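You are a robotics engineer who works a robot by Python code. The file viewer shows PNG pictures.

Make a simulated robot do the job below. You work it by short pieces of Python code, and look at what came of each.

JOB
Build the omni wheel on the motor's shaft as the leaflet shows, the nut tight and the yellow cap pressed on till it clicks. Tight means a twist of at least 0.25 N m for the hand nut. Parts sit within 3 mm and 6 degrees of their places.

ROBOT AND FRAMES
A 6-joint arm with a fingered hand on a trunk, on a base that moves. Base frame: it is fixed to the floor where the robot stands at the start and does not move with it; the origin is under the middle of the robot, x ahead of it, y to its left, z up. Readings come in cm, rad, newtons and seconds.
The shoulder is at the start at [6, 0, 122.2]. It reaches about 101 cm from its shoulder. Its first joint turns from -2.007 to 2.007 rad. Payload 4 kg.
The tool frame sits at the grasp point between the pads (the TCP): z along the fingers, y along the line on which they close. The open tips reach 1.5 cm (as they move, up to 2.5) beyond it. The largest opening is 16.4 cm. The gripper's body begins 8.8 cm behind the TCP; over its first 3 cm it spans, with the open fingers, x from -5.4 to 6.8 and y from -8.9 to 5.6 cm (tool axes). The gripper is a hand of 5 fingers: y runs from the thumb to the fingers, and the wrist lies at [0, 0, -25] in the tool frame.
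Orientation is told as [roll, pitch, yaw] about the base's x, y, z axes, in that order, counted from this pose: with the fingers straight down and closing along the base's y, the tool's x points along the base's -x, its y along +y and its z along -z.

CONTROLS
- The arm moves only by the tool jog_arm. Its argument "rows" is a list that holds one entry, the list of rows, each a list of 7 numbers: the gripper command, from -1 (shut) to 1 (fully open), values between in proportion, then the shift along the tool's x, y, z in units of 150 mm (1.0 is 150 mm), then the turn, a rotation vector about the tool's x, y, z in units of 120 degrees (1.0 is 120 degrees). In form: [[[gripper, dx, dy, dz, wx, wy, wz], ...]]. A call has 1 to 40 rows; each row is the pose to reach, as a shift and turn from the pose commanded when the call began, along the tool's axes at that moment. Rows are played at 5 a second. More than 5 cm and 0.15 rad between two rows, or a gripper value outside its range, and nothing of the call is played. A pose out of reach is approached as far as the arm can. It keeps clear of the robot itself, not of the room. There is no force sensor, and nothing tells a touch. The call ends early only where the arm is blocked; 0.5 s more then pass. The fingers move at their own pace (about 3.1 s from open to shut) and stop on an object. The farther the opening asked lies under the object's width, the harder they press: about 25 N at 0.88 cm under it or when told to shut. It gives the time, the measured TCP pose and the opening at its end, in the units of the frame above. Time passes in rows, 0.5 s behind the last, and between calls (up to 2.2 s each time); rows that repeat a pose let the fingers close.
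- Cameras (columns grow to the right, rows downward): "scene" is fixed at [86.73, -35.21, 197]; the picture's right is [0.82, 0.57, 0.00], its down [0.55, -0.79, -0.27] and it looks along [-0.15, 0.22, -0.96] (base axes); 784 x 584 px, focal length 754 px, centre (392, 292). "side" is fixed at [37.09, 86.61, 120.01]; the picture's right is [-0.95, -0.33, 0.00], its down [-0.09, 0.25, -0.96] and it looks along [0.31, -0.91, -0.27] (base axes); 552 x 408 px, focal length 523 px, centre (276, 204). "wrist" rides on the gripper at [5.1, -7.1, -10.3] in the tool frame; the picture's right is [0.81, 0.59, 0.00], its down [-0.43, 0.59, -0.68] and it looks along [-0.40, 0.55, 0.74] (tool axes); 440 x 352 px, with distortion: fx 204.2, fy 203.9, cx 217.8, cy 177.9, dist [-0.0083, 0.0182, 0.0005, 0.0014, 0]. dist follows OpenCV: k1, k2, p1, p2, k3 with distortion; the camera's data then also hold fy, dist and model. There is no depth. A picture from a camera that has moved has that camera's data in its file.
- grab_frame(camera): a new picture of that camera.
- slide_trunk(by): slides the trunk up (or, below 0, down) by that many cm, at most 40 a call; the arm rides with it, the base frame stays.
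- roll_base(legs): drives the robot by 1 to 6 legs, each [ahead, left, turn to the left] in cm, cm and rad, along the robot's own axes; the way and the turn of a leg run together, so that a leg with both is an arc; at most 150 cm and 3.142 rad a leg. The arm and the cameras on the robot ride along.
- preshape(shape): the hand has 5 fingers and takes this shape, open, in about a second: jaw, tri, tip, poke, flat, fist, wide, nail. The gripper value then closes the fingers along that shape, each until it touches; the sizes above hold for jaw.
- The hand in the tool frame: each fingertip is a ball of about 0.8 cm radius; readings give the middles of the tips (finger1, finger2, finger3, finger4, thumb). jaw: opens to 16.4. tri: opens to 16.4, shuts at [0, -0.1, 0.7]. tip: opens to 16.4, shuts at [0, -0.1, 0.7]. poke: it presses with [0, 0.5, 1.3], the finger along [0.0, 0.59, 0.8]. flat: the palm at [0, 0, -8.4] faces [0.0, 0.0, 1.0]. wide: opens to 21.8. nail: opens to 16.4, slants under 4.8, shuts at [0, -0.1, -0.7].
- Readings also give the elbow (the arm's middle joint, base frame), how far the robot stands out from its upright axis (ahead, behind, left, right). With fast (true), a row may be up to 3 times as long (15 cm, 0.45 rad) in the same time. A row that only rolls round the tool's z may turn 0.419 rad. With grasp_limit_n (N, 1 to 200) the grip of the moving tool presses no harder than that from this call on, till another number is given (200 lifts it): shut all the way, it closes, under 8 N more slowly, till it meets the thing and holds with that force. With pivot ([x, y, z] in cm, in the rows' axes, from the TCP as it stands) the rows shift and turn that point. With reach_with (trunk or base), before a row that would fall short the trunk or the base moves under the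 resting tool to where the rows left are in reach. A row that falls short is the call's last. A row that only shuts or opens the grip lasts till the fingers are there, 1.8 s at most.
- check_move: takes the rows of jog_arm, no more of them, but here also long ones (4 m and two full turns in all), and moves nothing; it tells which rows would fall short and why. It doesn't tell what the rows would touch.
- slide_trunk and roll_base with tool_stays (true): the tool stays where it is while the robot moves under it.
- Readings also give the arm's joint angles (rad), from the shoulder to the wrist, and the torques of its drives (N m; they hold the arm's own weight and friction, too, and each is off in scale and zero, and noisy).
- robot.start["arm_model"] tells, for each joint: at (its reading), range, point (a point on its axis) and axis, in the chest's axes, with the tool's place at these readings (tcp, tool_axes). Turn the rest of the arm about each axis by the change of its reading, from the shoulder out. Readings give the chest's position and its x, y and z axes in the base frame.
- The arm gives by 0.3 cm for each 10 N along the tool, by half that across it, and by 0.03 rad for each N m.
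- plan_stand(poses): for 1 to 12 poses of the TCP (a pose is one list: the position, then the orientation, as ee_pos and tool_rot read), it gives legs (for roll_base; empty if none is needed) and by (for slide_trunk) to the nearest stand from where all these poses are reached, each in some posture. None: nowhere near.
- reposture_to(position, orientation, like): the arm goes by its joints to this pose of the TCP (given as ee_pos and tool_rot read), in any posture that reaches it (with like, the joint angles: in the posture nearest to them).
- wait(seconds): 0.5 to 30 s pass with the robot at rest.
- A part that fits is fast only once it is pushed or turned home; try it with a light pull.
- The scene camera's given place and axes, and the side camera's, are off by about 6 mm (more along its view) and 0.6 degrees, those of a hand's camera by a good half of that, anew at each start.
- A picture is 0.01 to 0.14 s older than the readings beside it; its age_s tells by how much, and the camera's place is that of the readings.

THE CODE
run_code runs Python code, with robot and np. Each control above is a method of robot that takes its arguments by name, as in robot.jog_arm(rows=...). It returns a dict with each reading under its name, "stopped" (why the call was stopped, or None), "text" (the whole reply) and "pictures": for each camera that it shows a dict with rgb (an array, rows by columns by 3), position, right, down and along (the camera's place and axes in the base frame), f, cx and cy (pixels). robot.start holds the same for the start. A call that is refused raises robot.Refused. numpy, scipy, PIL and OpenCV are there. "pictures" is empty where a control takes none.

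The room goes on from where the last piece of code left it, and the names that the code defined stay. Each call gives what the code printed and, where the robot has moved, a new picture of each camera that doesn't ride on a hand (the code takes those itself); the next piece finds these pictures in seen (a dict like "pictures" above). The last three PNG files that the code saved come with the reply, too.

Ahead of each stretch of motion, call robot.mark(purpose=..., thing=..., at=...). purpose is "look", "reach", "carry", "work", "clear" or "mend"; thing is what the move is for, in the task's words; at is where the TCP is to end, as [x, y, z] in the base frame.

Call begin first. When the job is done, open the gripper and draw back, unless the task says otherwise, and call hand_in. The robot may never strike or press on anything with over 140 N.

Request:
begin()

```text
The code runs in /workdir/runs/start0.
time_s: 0.0
ee_pos: [29.55, -42.6, 116.8]
tool_rot: [0.001, 0.001, 0.0]
finger_gap: 16.41
shape: jaw
fingertips: [[8.42, -2.81, 0.63], [5.39, 7.34, 0.7], [-5.32, 7.34, 0.75], [-8.51, -2.81, 0.71], [0.04, -9.03, 0.74]]
joint angles: [1.066, 0.194, 0.0, 1.833, 0.0, 1.115, -2.635]
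joint torques: [-0.86, -15.44, 1.55, -9.08, 0.08, -0.02, -0.05]
elbow: [10.87, -9.56, 156.38]
trunk travel left (down, up): [-75.0, 24.0]
robot x, y, heading: [-0.5, 0.02, 0.0]
stands out: [39.3, 30.8, 30.8, 52.5]
chest position: [0.12, -0.05, 122.18]
chest axes: [[1.0, 0.0, -0.0004], [0.0, 1.0, 0.0005], [0.0004, -0.0005, 1.0]]
at 0 s; pictures: scene, side
```

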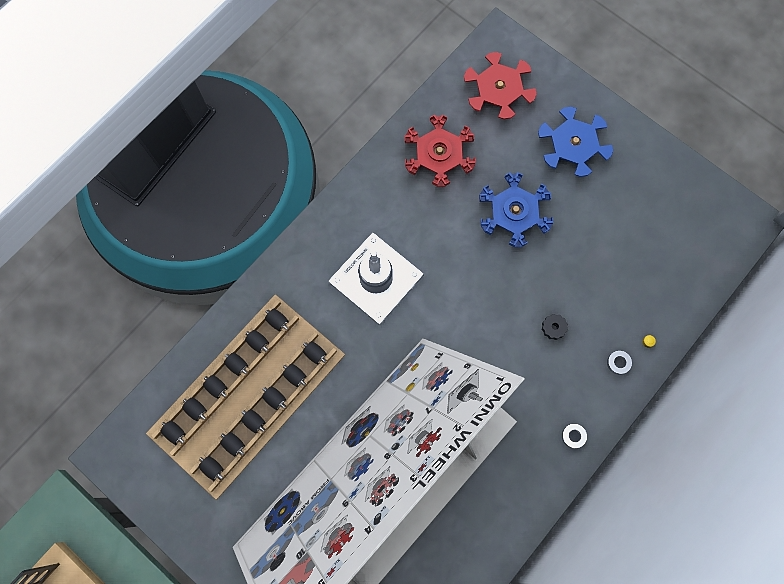

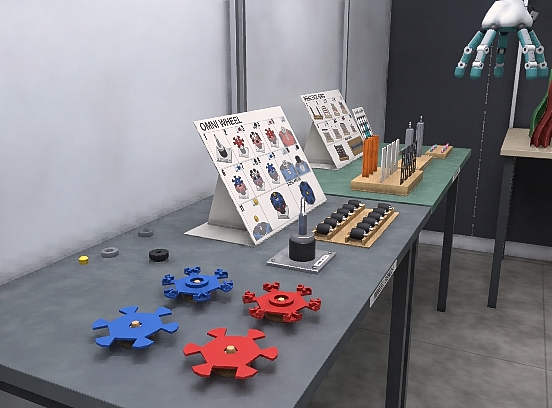

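```python
import cv2, json
from PIL import Image
print(robot.start.keys())
print(robot.start['arm_model'])
for k,v in robot.start['pictures'].items():
    print(k,{a:b for a,b in v.items() if a!='rgb'})
sc=robot.start['pictures']['scene']; sd=robot.start['pictures']['side']
def save(img,name,box=None,s=1):
    im=Image.fromarray(img)
    if box: im=im.crop(box)
    im=im.resize((int(im.width*s),int(im.height*s)),Image.LANCZOS)
    im.save(name)
save(sc['rgb'],'a.png',(220,320,540,584),4)
save(sd['rgb'],'b.png',(170,90,410,290),5)
w=robot.grab_frame(camera='wrist')
print(w.keys())
print({a:b for a,b in w['pictures']['wrist'].items() if a!='rgb'})
save(w['pictures']['wrist']['rgb'],'c.png',None,2)
```

```text
dict_keys(['stopped', 'text', 'time_s', 'ee_pos', 'tool_rot', 'finger_gap', 'shape', 'fingertips', 'joint angles', 'joint torques', 'elbow', 'trunk travel left (down, up)', 'robot x, y, heading', 'stands out', 'chest position', 'chest axes', 'pictures', 'arm_model'])
{'at': [1.06552, 0.19356, 0.0, 1.83225, -0.00017, 1.11596, -2.63632], 'range': [[-1.95477, 1.95477], [-0.31416, 2.70526], [0.0, 0.0], [0.03491, 2.56563], [-2.86234, 2.86234], [-1.41372, 1.41372], [-3.00197, 3.00197]], 'point': [[5.95, 0.06, -9.96], [5.95, 0.06, 0.04], [6.93, -1.71, 10.42], [11.07, -9.2, 33.91], [17.52, -20.87, 31.73], [29.48, -42.48, 19.67], [29.48, -42.49, 12.67]], 'axis': [[0.0004, -0.0005, -1.0], [0.8751, 0.484, 0.0001], [0.0, 0.0, 0.0], [0.8751, 0.484, 0.0001], [0.4349, -0.7863, -0.4388], [0.8751, 0.484, 0.0], [0.0003, -0.0005, -1.0]], 'slides': [False, False, False, False, False, False, False], 'tcp': [29.49, -42.5, -5.33], 'tool_axes': [[-1.0, 0.0001, -0.0003], [0.0001, 1.0, -0.0005], [0.0003, -0.0005, -1.0]]}
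scene {'position': array([ 86.73, -35.21, 197.  ]), 'right': array([0.8226, 0.5686, 0.    ]), 'down': array([ 0.5474, -0.7919, -0.2706]), 'along': array([-0.1539,  0.2226, -0.9627]), 'f': 753.6, 'cx': 392.0, 'cy': 292.0, 'age_s': 0.087}
wrist {'position': array([ 24.57, -49.57, 127.02]), 'right': array([-8.094e-01,  5.873e-01,  1.000e-04]), 'down': array([0.4322, 0.5955, 0.6772]), 'along': array([ 0.3976,  0.5482, -0.7358]), 'f': 204.2, 'cx': 217.8, 'cy': 177.9, 'fy': 203.9, 'dist': array([-0.0083,  0.0182,  0.0005,  0.0014,  0.    ]), 'model': 'radial', 'age_s': 0.053}
side {'position': array([ 37.09,  86.61, 120.01]), 'right': array([-0.9454, -0.3259,  0.    ]), 'down': array([-0.0871,  0.2527, -0.9636]), 'along': array([ 0.314 , -0.911 , -0.2673]), 'f': 522.8, 'cx': 276.0, 'cy': 204.0, 'age_s': 0.104}
dict_keys(['stopped', 'text', 'taken', 'pictures'])
{'position': array([ 24.57, -49.57, 127.02]), 'right': array([-8.094e-01,  5.873e-01,  1.000e-04]), 'down': array([0.4322, 0.5955, 0.6772]), 'along': array([ 0.3976,  0.5482, -0.7358]), 'f': 204.2, 'cx': 217.8, 'cy': 177.9, 'fy': 203.9, 'dist': array([-0.0083,  0.0182,  0.0005,  0.0014,  0.    ]), 'model': 'radial', 'age_s': 0.053}
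at 0 s; pictures: a.png, b.png, c.png
```

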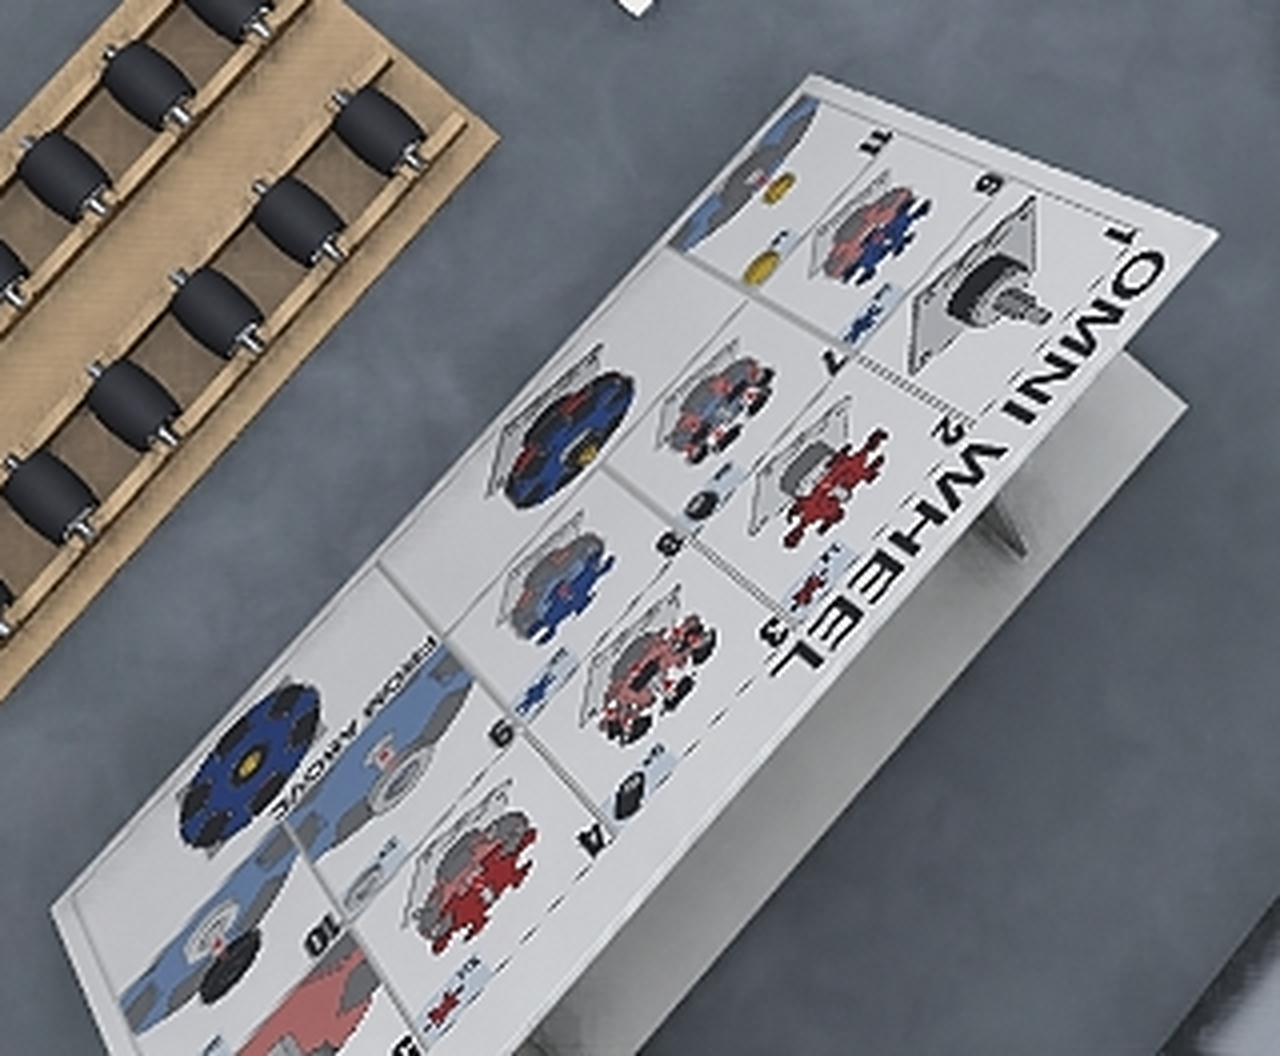

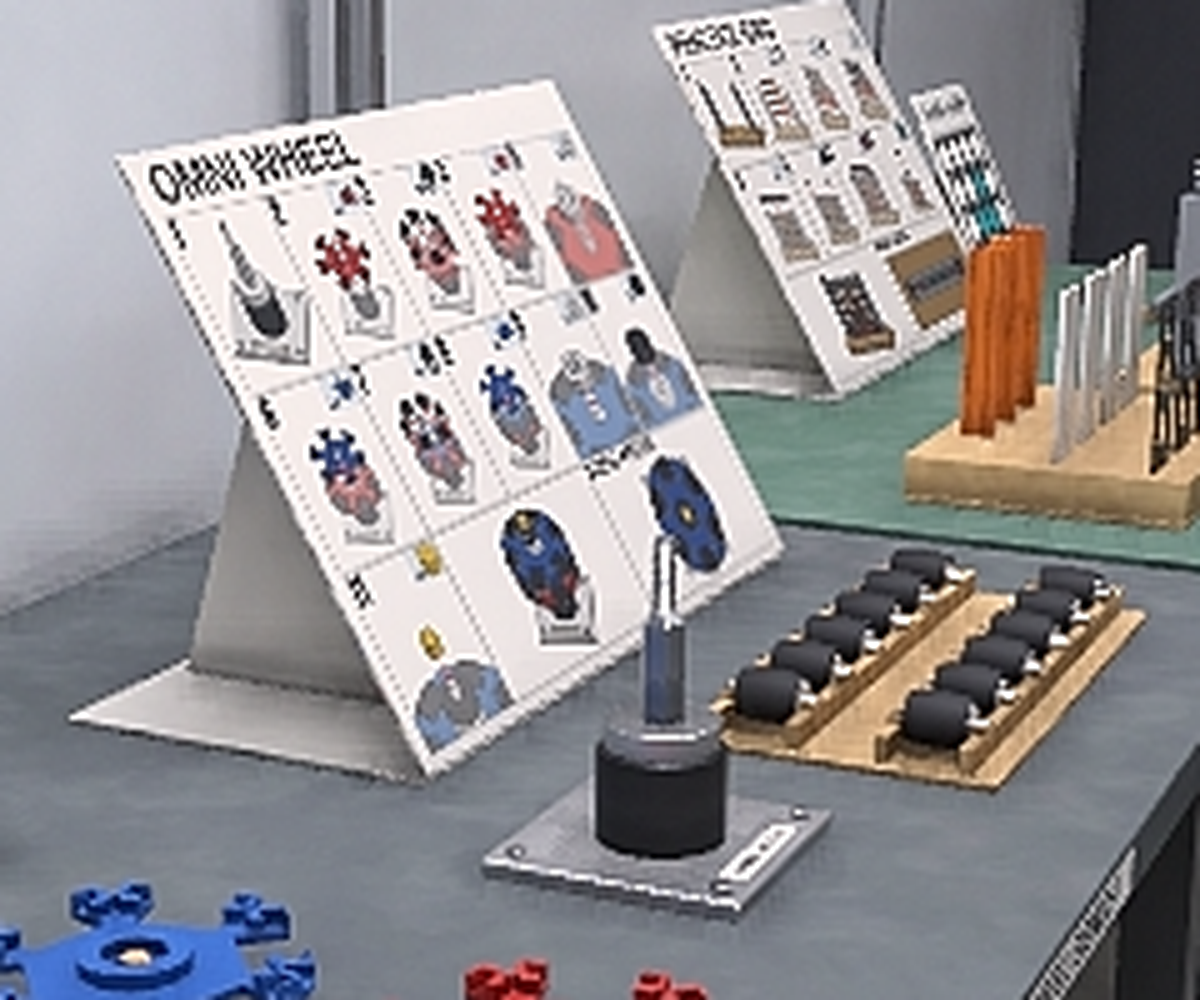

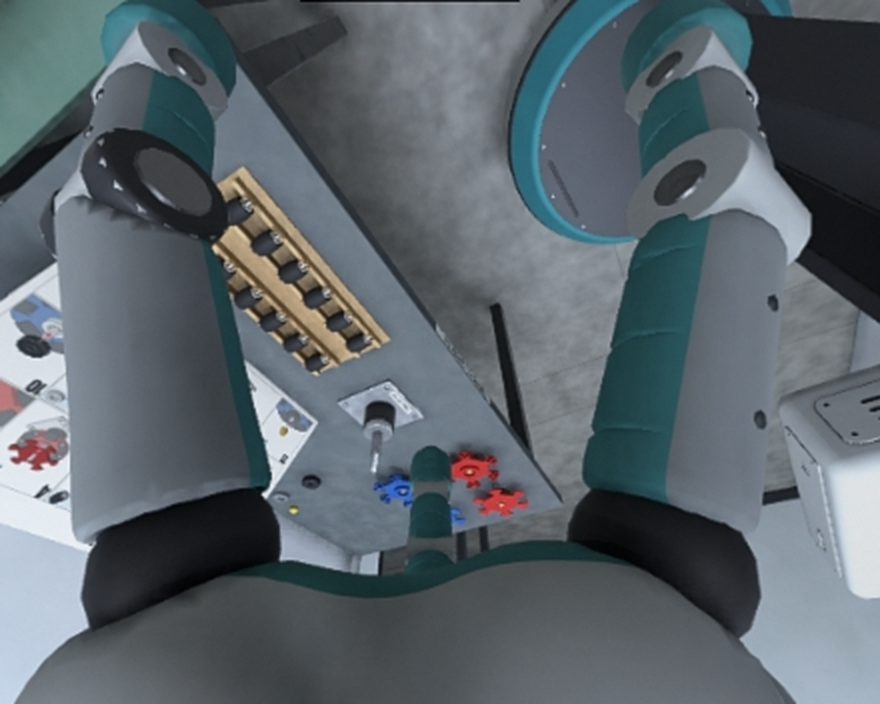

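```python
def grab(cam,n=1):
    acc=None
    for i in range(n):
        p=robot.grab_frame(camera=cam)['pictures'][cam]
        acc=p['rgb'].astype(float) if acc is None else acc+p['rgb']
    p=dict(p); p['rgb']=np.clip(acc/n+.5,0,255).astype(np.uint8)
    return p
sc=grab('scene',8); sd=grab('side',8)
sc0,sd0=sc,sd
def ray(c,u,v):
    x=(u-c['cx'])/c['f']; y=(v-c['cy'])/c.get('fy',c['f'])
    if 'dist' in c:
        K=np.array([[c['f'],0,c['cx']],[0,c['fy'],c['cy']],[0,0,1.]])
        x,y=cv2.undistortPoints(np.array([[[u,v]]],float),K,np.array(c['dist'],float))[0,0]
    d=c['along']+x*c['right']+y*c['down']
    return d/np.linalg.norm(d)
def onz(c,u,v,z):
    d=ray(c,u,v); return c['position']+d*(z-c['position'][2])/d[2]
def proj(c,P):
    P=np.asarray(P,float); q=P-c['position']
    x=q@c['right']/(q@c['along']); y=q@c['down']/(q@c['along'])
    if 'dist' in c:
        k1,k2,p1,p2,k3=c['dist']; r2=x*x+y*y; s=1+k1*r2+k2*r2*r2
        x,y=x*s+2*p1*x*y+p2*(r2+2*x*x), y*s+p1*(r2+2*y*y)+2*p2*x*y
    return np.stack([c['cx']+c['f']*x,c['cy']+c.get('fy',c['f'])*y],-1)
def tri(obs):
    A=np.zeros((3,3));b=np.zeros(3)
    for c,u,v in obs:
        d=ray(c,u,v);M=np.eye(3)-np.outer(d,d);A+=M;b+=M@c['position']
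    P=np.linalg.solve(A,b)
    return P,[np.round(proj(c,P)-[u,v],1) for c,u,v in obs]
save(sc['rgb'],'a.png',(390,35,630,260),5)
save(sd['rgb'],'b.png',(70,215,340,390),5)
src=np.float32([[524,378],[423,338],[233,547],[0,0]])
# leaflet corners triangulated
for a,b in [((524.5,378.5),(193,121)),((423,338.5),(255,245)),((232.5,547),(327,200))]:
    print(tri([(sc,*a),(sd,*b)]))
save(sc['rgb'],'c.png',(130,220,440,510),4)
```

```text
(array([ 91.22838519, -14.46089798, 107.19961566]), [array([-3.3, -0.4]), array([-1.8, -0.2])])
(array([ 76.23697898, -12.07094269,  81.42726307]), [array([-2.1, -0.5]), array([-1.5,  0. ])])
(array([ 70.58667093, -53.5368232 ,  81.32987447]), [array([-3.2, -1.1]), array([-1.7,  0.3])])
at 0 s; pictures: a.png, b.png, c.png
```

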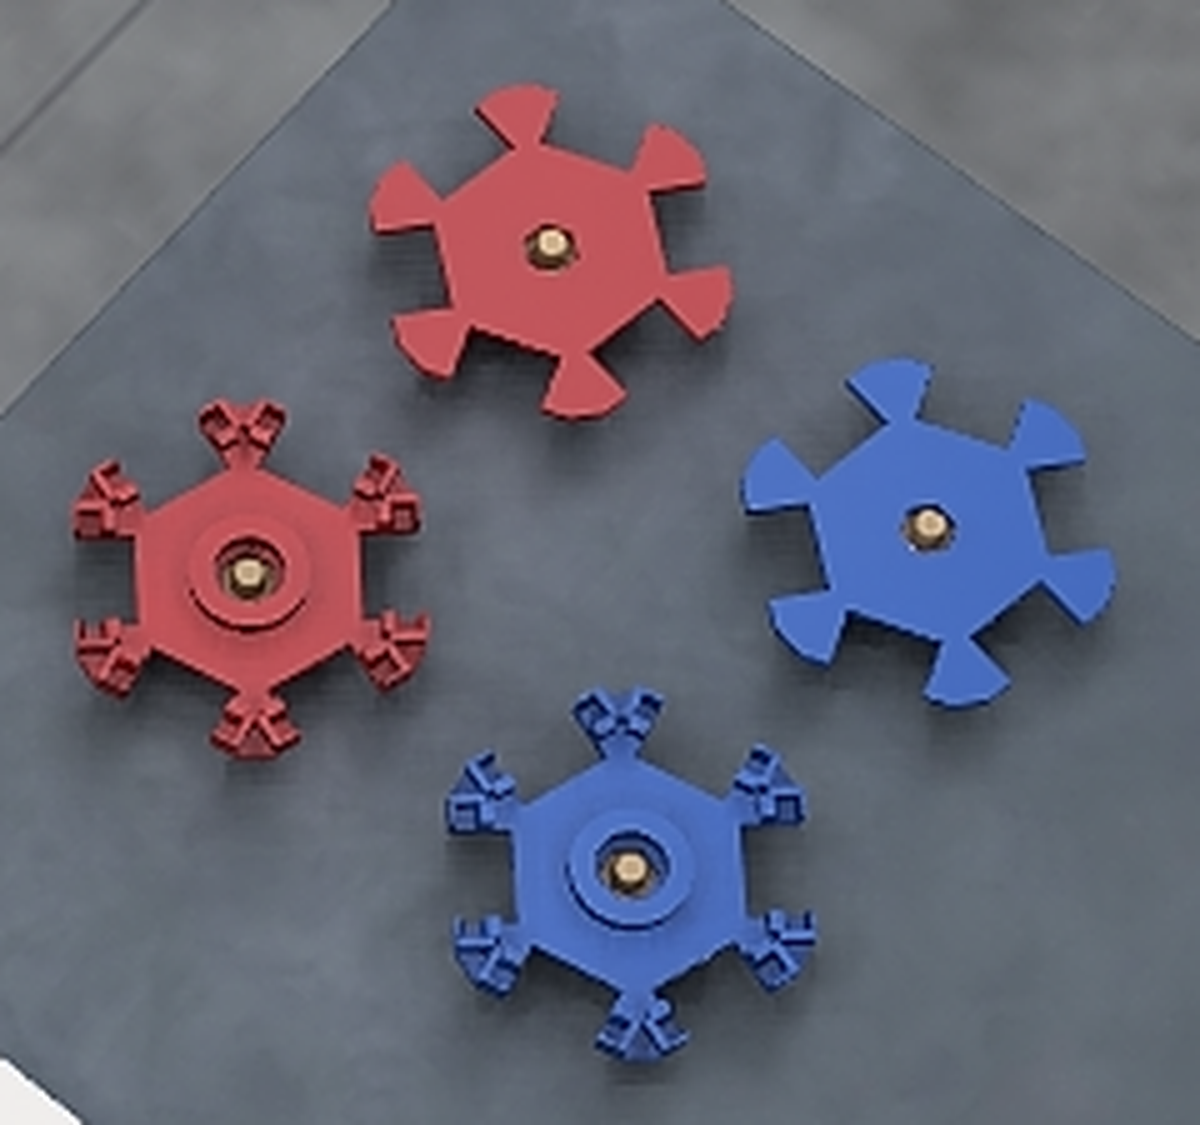

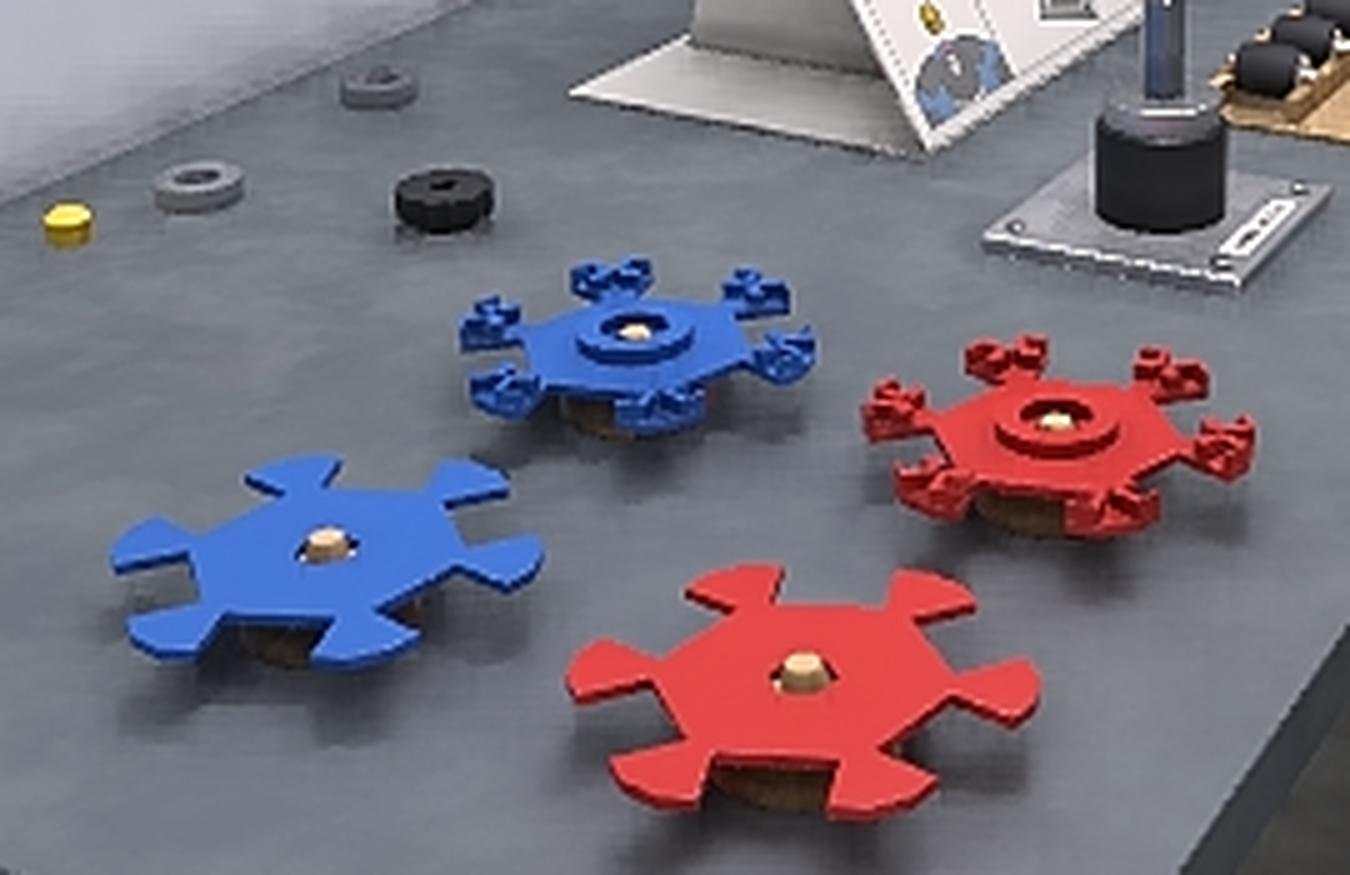

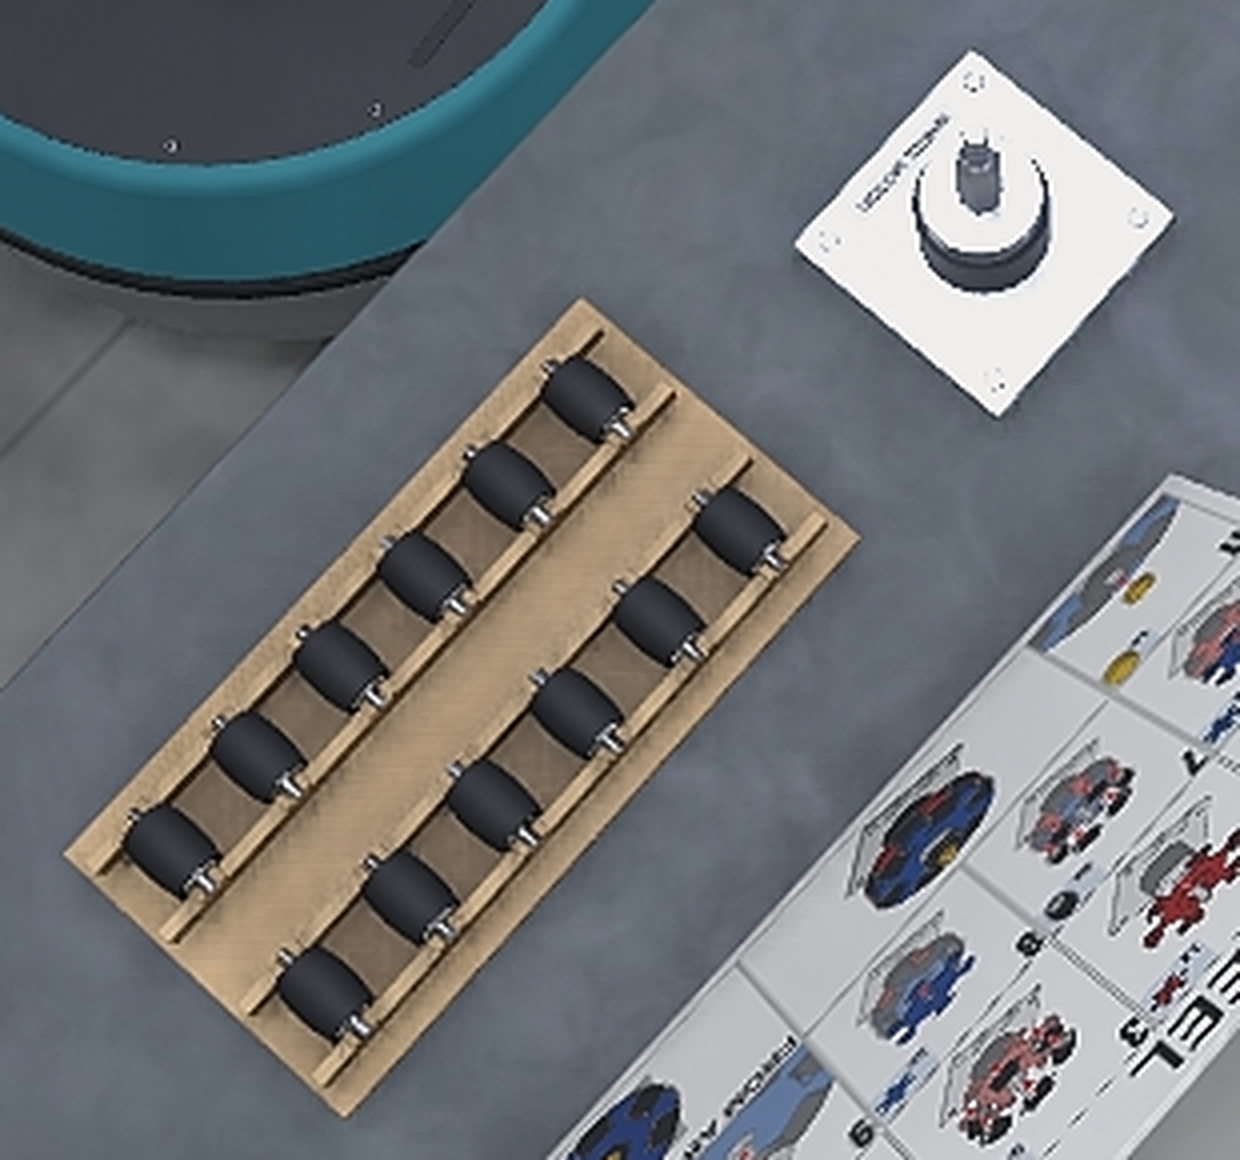

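```python
def rect(c,O,ex,ey,W,H,s,interp=cv2.INTER_CUBIC):
    xs,ys=np.meshgrid(np.arange(int(W*s))/s,np.arange(int(H*s))/s)
    P=O+xs[...,None]*ex+ys[...,None]*ey
    uv=proj(c,P).astype(np.float32)
    return cv2.remap(c['rgb'],uv[...,0]-.5,uv[...,1]-.5,interp)
TL=np.array([91.2,-14.46,107.2]);BL=np.array([76.24,-12.07,81.4]);BR=np.array([70.6,-53.5,81.35])
ex=(BR-BL)/np.linalg.norm(BR-BL); ey=(BL-TL)/np.linalg.norm(BL-TL)
O=TL-ex-ey
save(rect(sc,O,ex,ey,44,32,35),'a.png')
save(rect(sd,O,ex,ey,44,32,35),'b.png')
save(sc['rgb'],'c.png',(520,300,680,460),6)
```

```text
at 0 s; pictures: a.png, b.png, c.png
```

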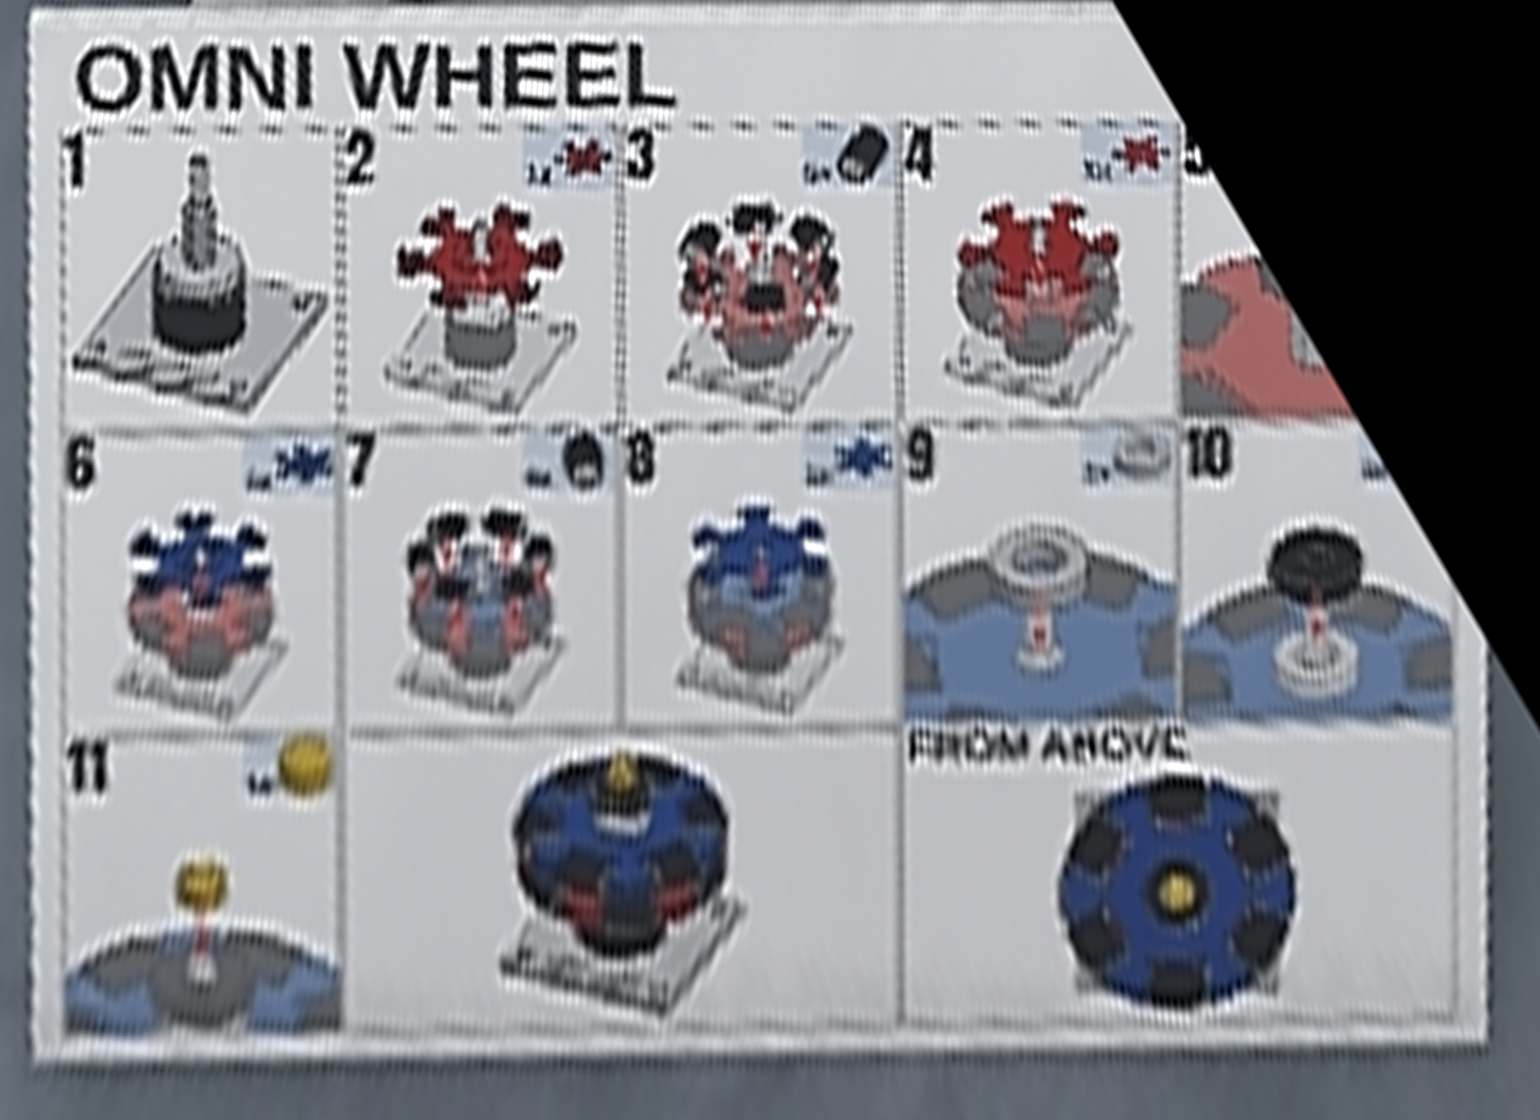

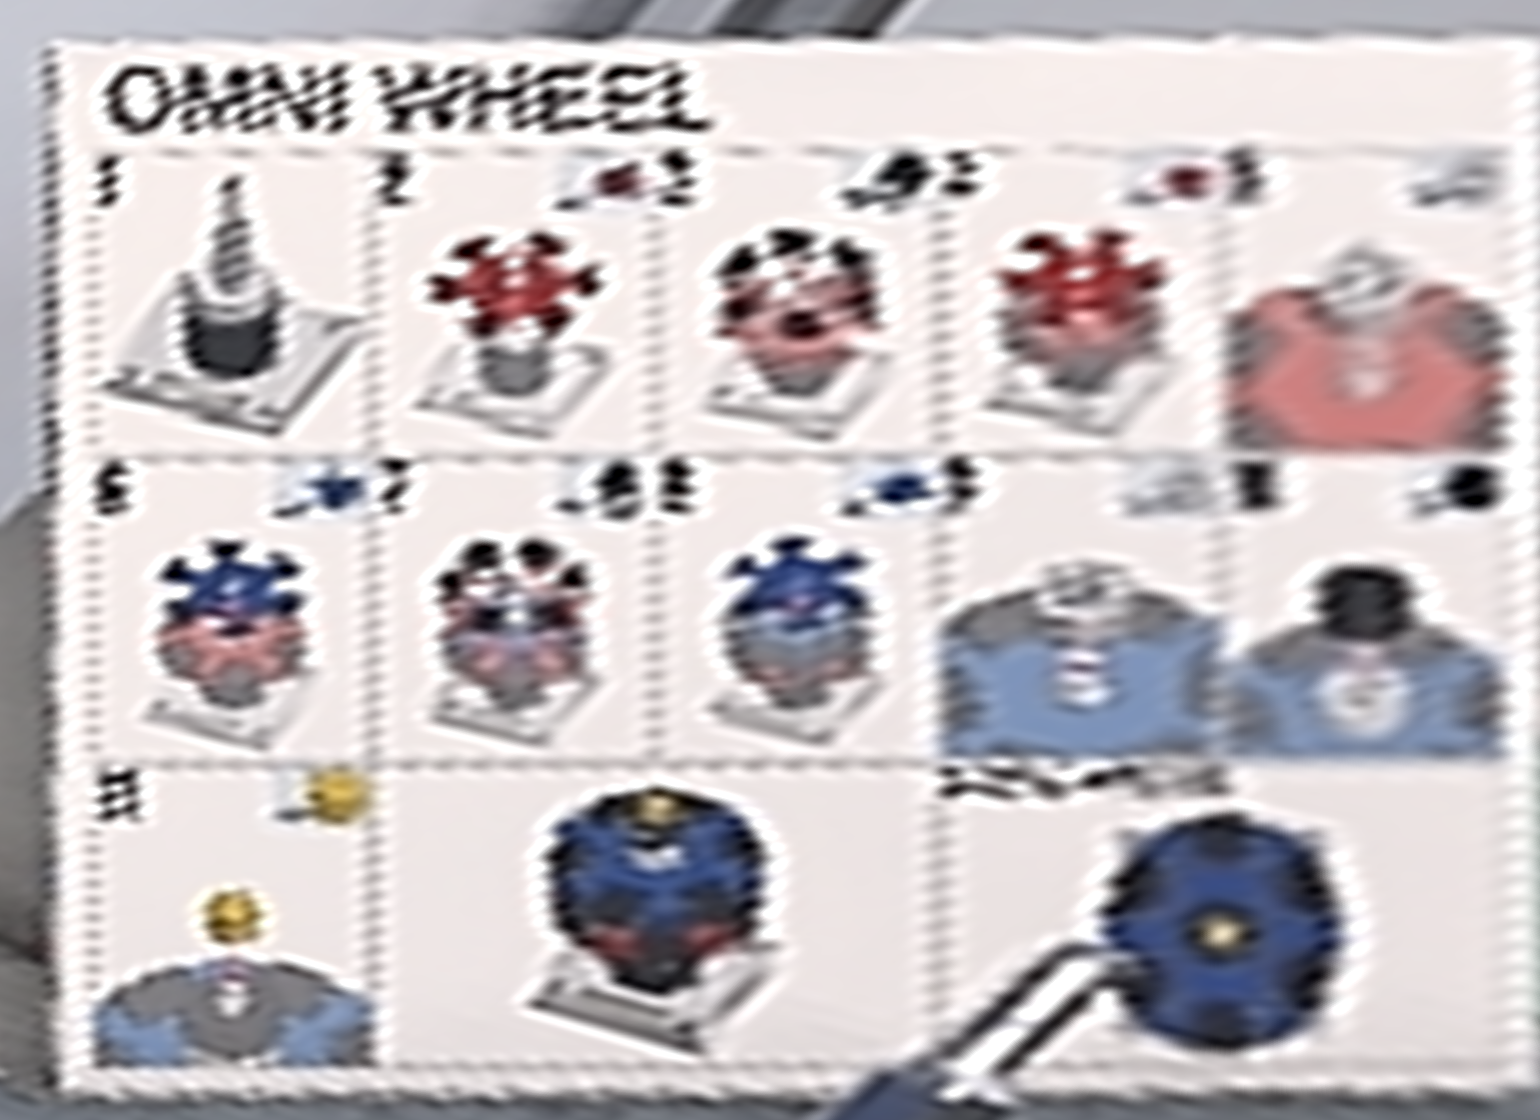

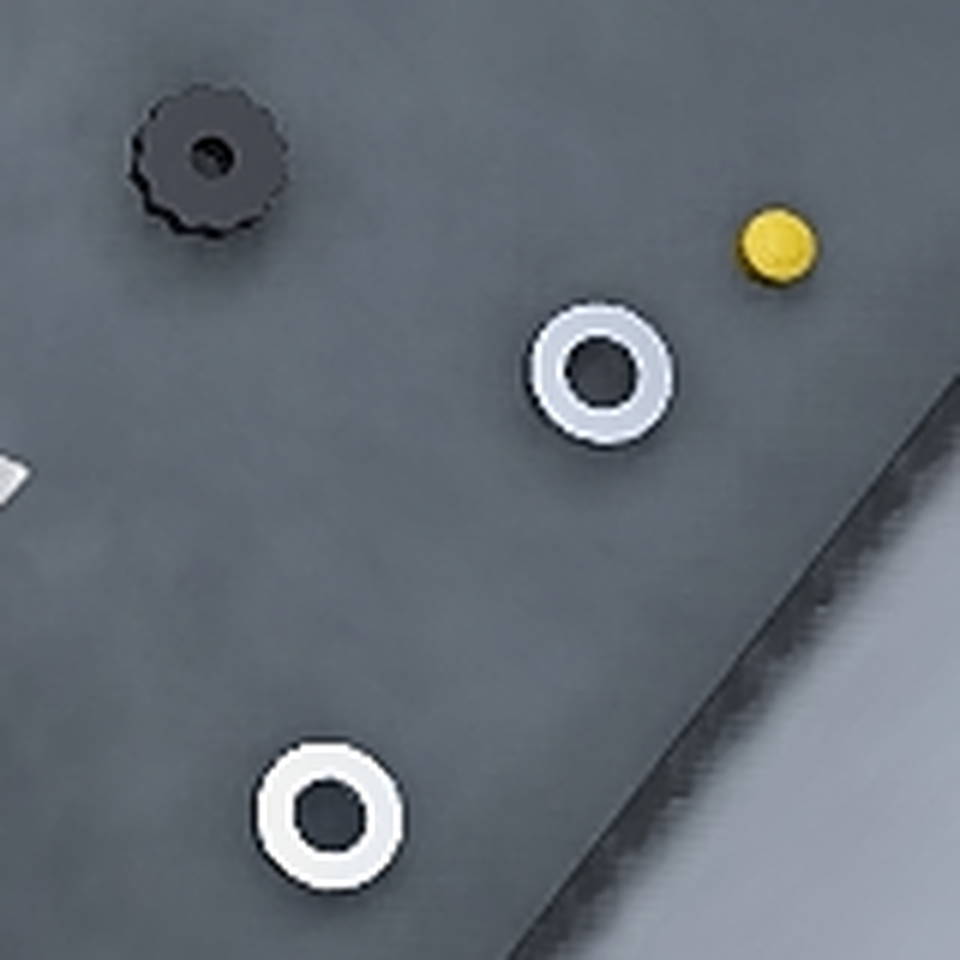

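```python
def zoom(c,box,s,name,step=10,pts=None):
    img=Image.fromarray(c['rgb']).crop(box); img=img.resize((int(img.width*s),int(img.height*s)),Image.BICUBIC)
    a=np.array(img)
    for u in range((box[0]//step+1)*step,box[2],step):
        x=int((u-box[0])*s); cv2.line(a,(x,0),(x,8),(255,255,0),1); cv2.putText(a,str(u),(x-12,20),0,.4,(255,255,0),1)
    for v in range((box[1]//step+1)*step,box[3],step):
        y=int((v-box[1])*s); cv2.line(a,(0,y),(8,y),(255,255,0),1); cv2.putText(a,str(v),(10,y+4),0,.4,(255,255,0),1)
    if pts is not None:
        for p in np.reshape(pts,(-1,2)):
            if np.all(np.isfinite(p)) and np.abs(p).max()<5000:
                cv2.circle(a,(int(round((p[0]-box[0])*s)),int(round((p[1]-box[1])*s))),2,(0,255,0),-1)
    if name: Image.fromarray(a).save(name)
    return a
zoom(sc,(320,225,430,330),10,'a.png')
zoom(sd,(258,185,348,280),11,'b.png')
zoom(sd,(305,190,405,255),12,'c.png')
# rough triangulation
F={'pegRT':((390+551/5,35+243/5),(70+803/5,215+660/5)),
'pegBT':((390+930/5,35+524/5),(70+326/5,215+537/5)),
'pegRL':((390+249/5,35+572/5),(70+1056/5,215+417/5)),
'pegBL':((390+631/5,35+869/5),(70+634/5,215+329/5)),
'nut':((520+212/6,300+157/6),(70+444/5,215+184/5)),
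'w1':((520+602/6,300+372/6),(70+198/5,215+177/5)),
'w2':((520+330/6,300+815/6),(70+378/5,215+80/5)),
'cap':((520+779/6,300+244/6),(70+68/5,215+214/5))}
for k,(a,b) in F.items():
    P,e=tri([(sc,*a),(sd,*b)]);print(k,P.round(2),e)
```

```text
pegRT [62.66 31.34 83.89] [array([-1.5, -0.2]), array([-1.9,  0. ])]
pegBT [78.46 29.54 83.8 ] [array([-2.5,  0. ]), array([-2.9, -0.3])]
pegRL [61.01 15.45 83.8 ] [array([-1.4, -0.4]), array([-1.5,  0.1])]
pegBL [76.85 13.62 83.78] [array([-2.3, -0.2]), array([-2.2, -0.1])]
nut [92.1   0.91 82.62] [array([-3. , -0.2]), array([-2.3, -0.3])]
w1 [103.29   1.89  81.96] [array([-3.7, -0. ]), array([-2.7, -0.5])]
w2 [103.34 -11.7   81.86] [array([-3.6, -0.3]), array([-2.3, -0.3])]
cap [105.38   7.36  82.09] [array([-3.6,  0.1]), array([-2.7, -0.6])]
at 0 s; pictures: a.png, b.png, c.png
```

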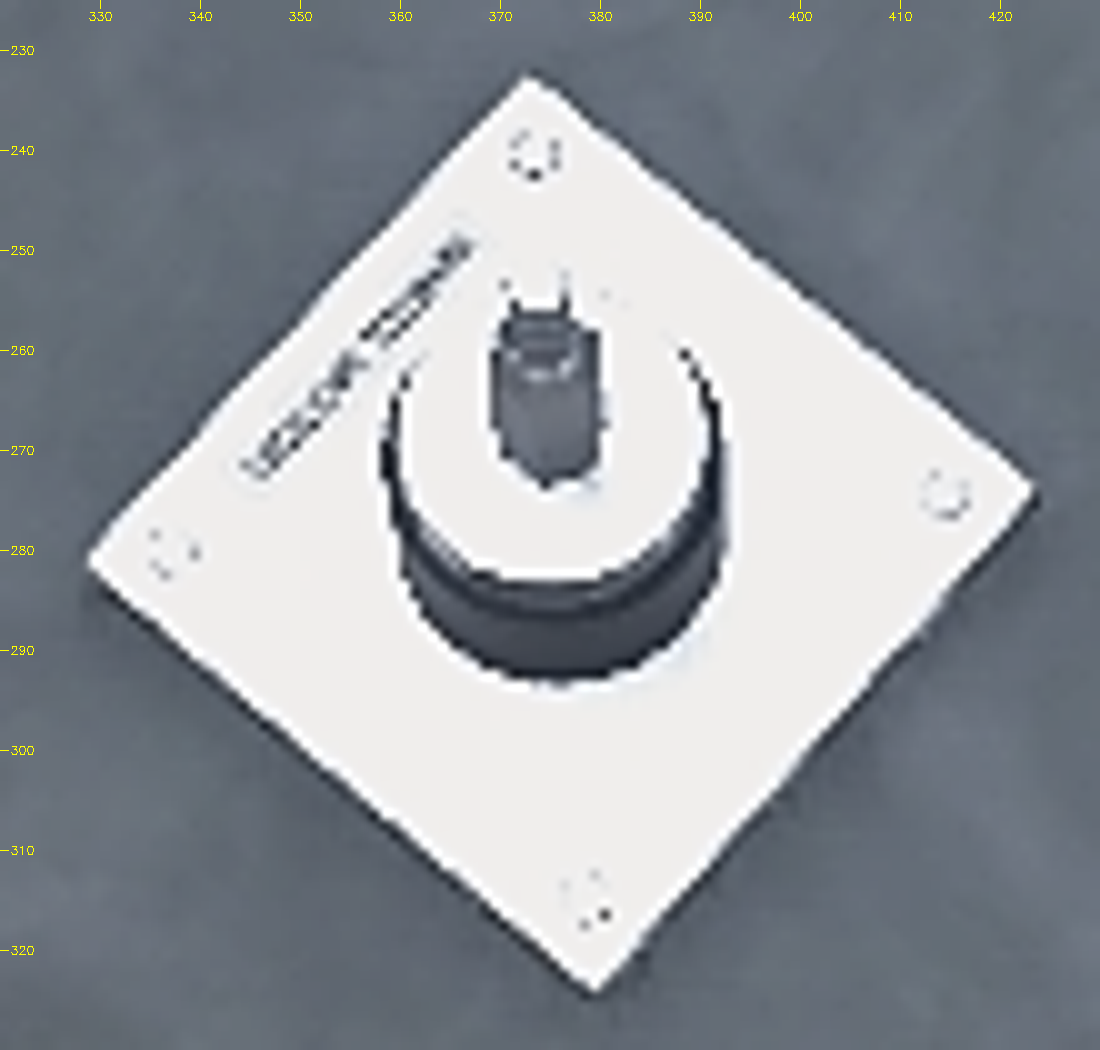

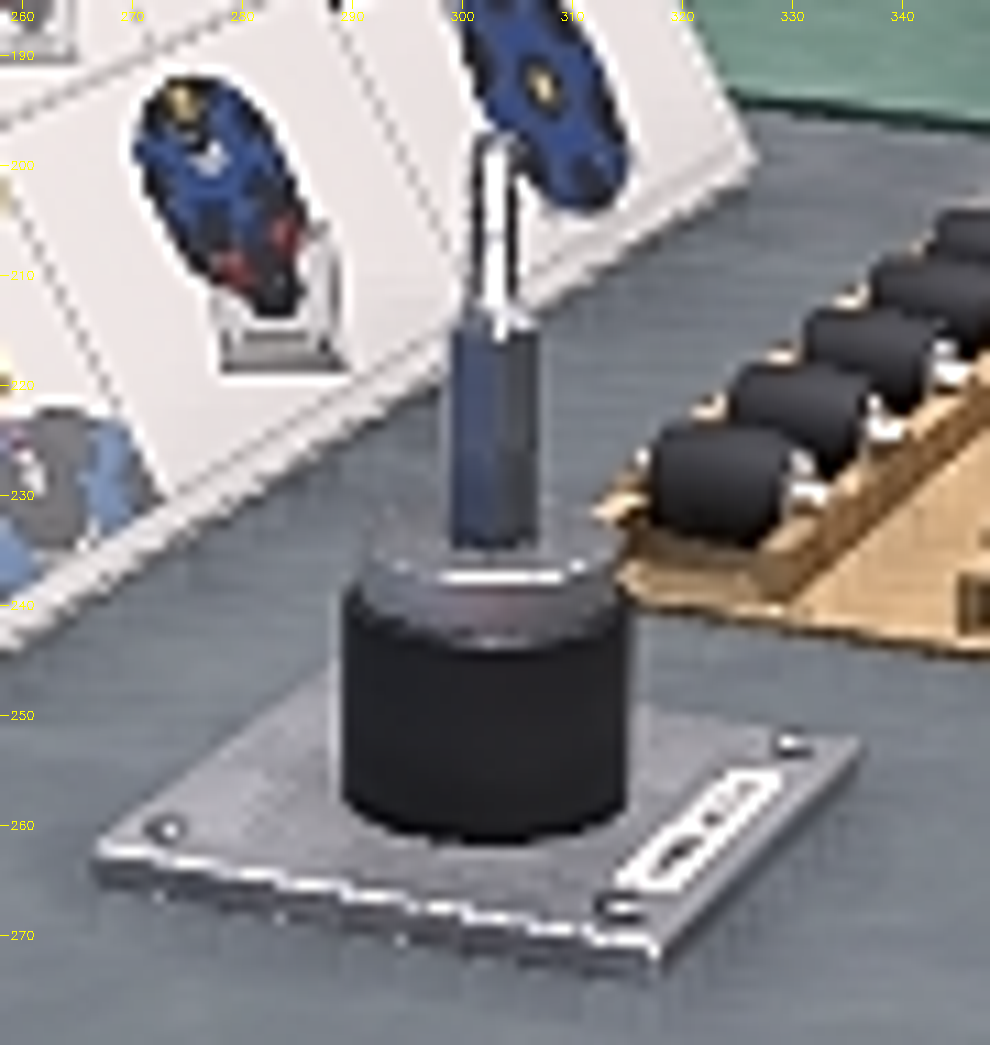

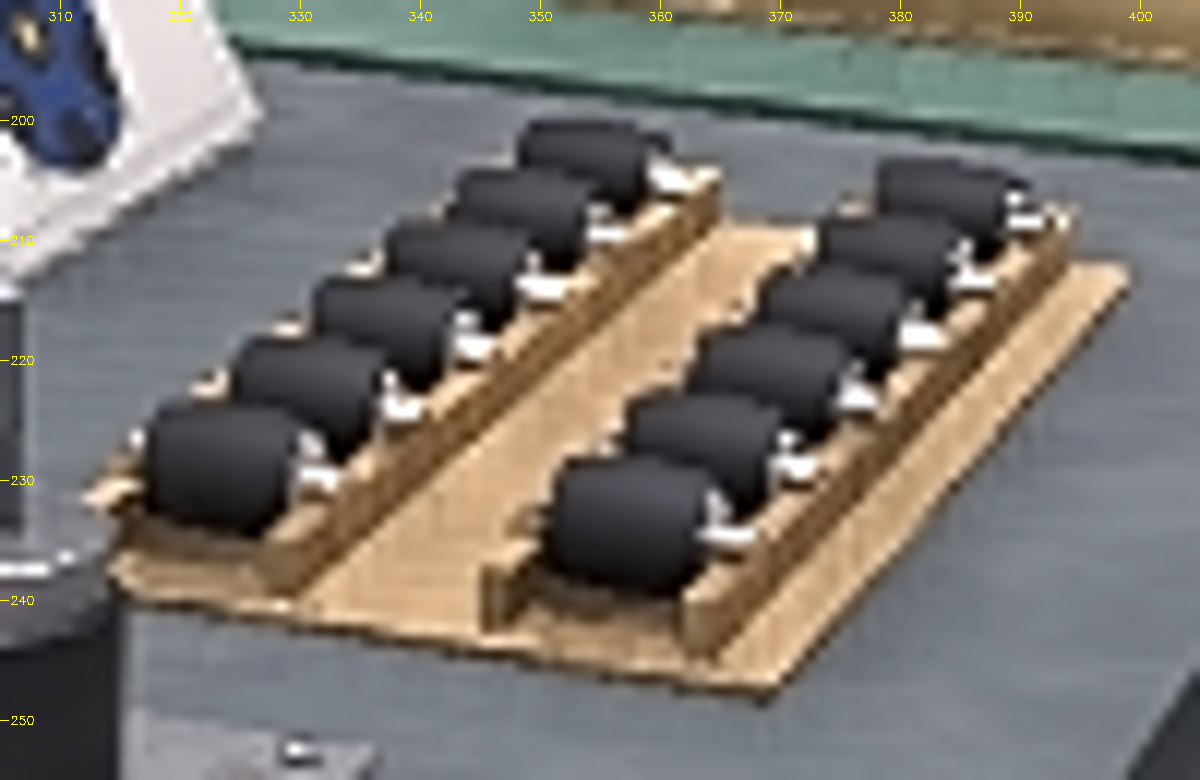

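```python
def ortho(c,cen,z,W,s,name=None,grid=1,H=None):
    # top view: image right = -y, image up = +x
    H=H or W
    O=np.array([cen[0]+H/2,cen[1]+W/2,z])
    a=rect(c,O,np.array([0,-1.,0]),np.array([-1.,0,0]),W,H,s).copy()
    if grid:
        for y in np.arange(np.ceil((cen[1]-W/2)/grid)*grid,cen[1]+W/2,grid):
            u=int(round((O[1]-y)*s)); cv2.line(a,(u,0),(u,8),(255,255,0),1); cv2.putText(a,'%g'%y,(u-8,20),0,.38,(255,255,0),1)
        for x in np.arange(np.ceil((cen[0]-H/2)/grid)*grid,cen[0]+H/2,grid):
            v=int(round((O[0]-x)*s)); cv2.line(a,(0,v),(8,v),(255,255,0),1); cv2.putText(a,'%g'%x,(10,v+4),0,.38,(255,255,0),1)
    if name: Image.fromarray(a).save(name)
    return a
for k,(a,b) in {'mA':((372.8,232.2),(317.8,271)),'mB':((423.8,273.9),(266.3,262.3)),'mD':((328.5,281),(336.5,252)),'top':((373.8,253.3),(303,197.8)),'hextop':((374.3,259.5),(303,214.3)),'collar':((375,267.5),(302.7,233.8))}.items():
    P,e=tri([(sc,*a),(sd,*b)]);print(k,P.round(2),e)
a=ortho(sc,(61.3,15.6),83.3,14,50); b=ortho(sc,(63,31.5),83.3,14,50)
c=ortho(sc,(77.2,13.8),83.3,14,50); d=ortho(sc,(78.8,29.7),83.3,14,50)
Image.fromarray(np.vstack([np.hstack([a,b]),np.hstack([c,d])])).save('a.png')
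ortho(sc,(58,-33),82.8,36,40,'b.png',H=22)
save(sd['rgb'],'c.png',(420,0,552,110),8)
```

```text
mA [59.68 -2.07 81.62] [array([-1.8, -0.6]), array([-1.6,  0.2])]
mB [70.43 -3.25 81.54] [array([-2.1, -0.5]), array([-1.7,  0.1])]
mD [ 58.57 -12.89  81.67] [array([-2.1, -0.8]), array([-1.7,  0.3])]
top [64.5  -8.17 93.89] [array([-2. , -0.7]), array([-1.5,  0.2])]
hextop [64.42 -8.06 90.58] [array([-1.9, -0.6]), array([-1.5,  0.2])]
collar [64.42 -8.02 86.55] [array([-1.9, -0.6]), array([-1.5,  0.2])]
at 0 s; pictures: a.png, b.png, c.png
```

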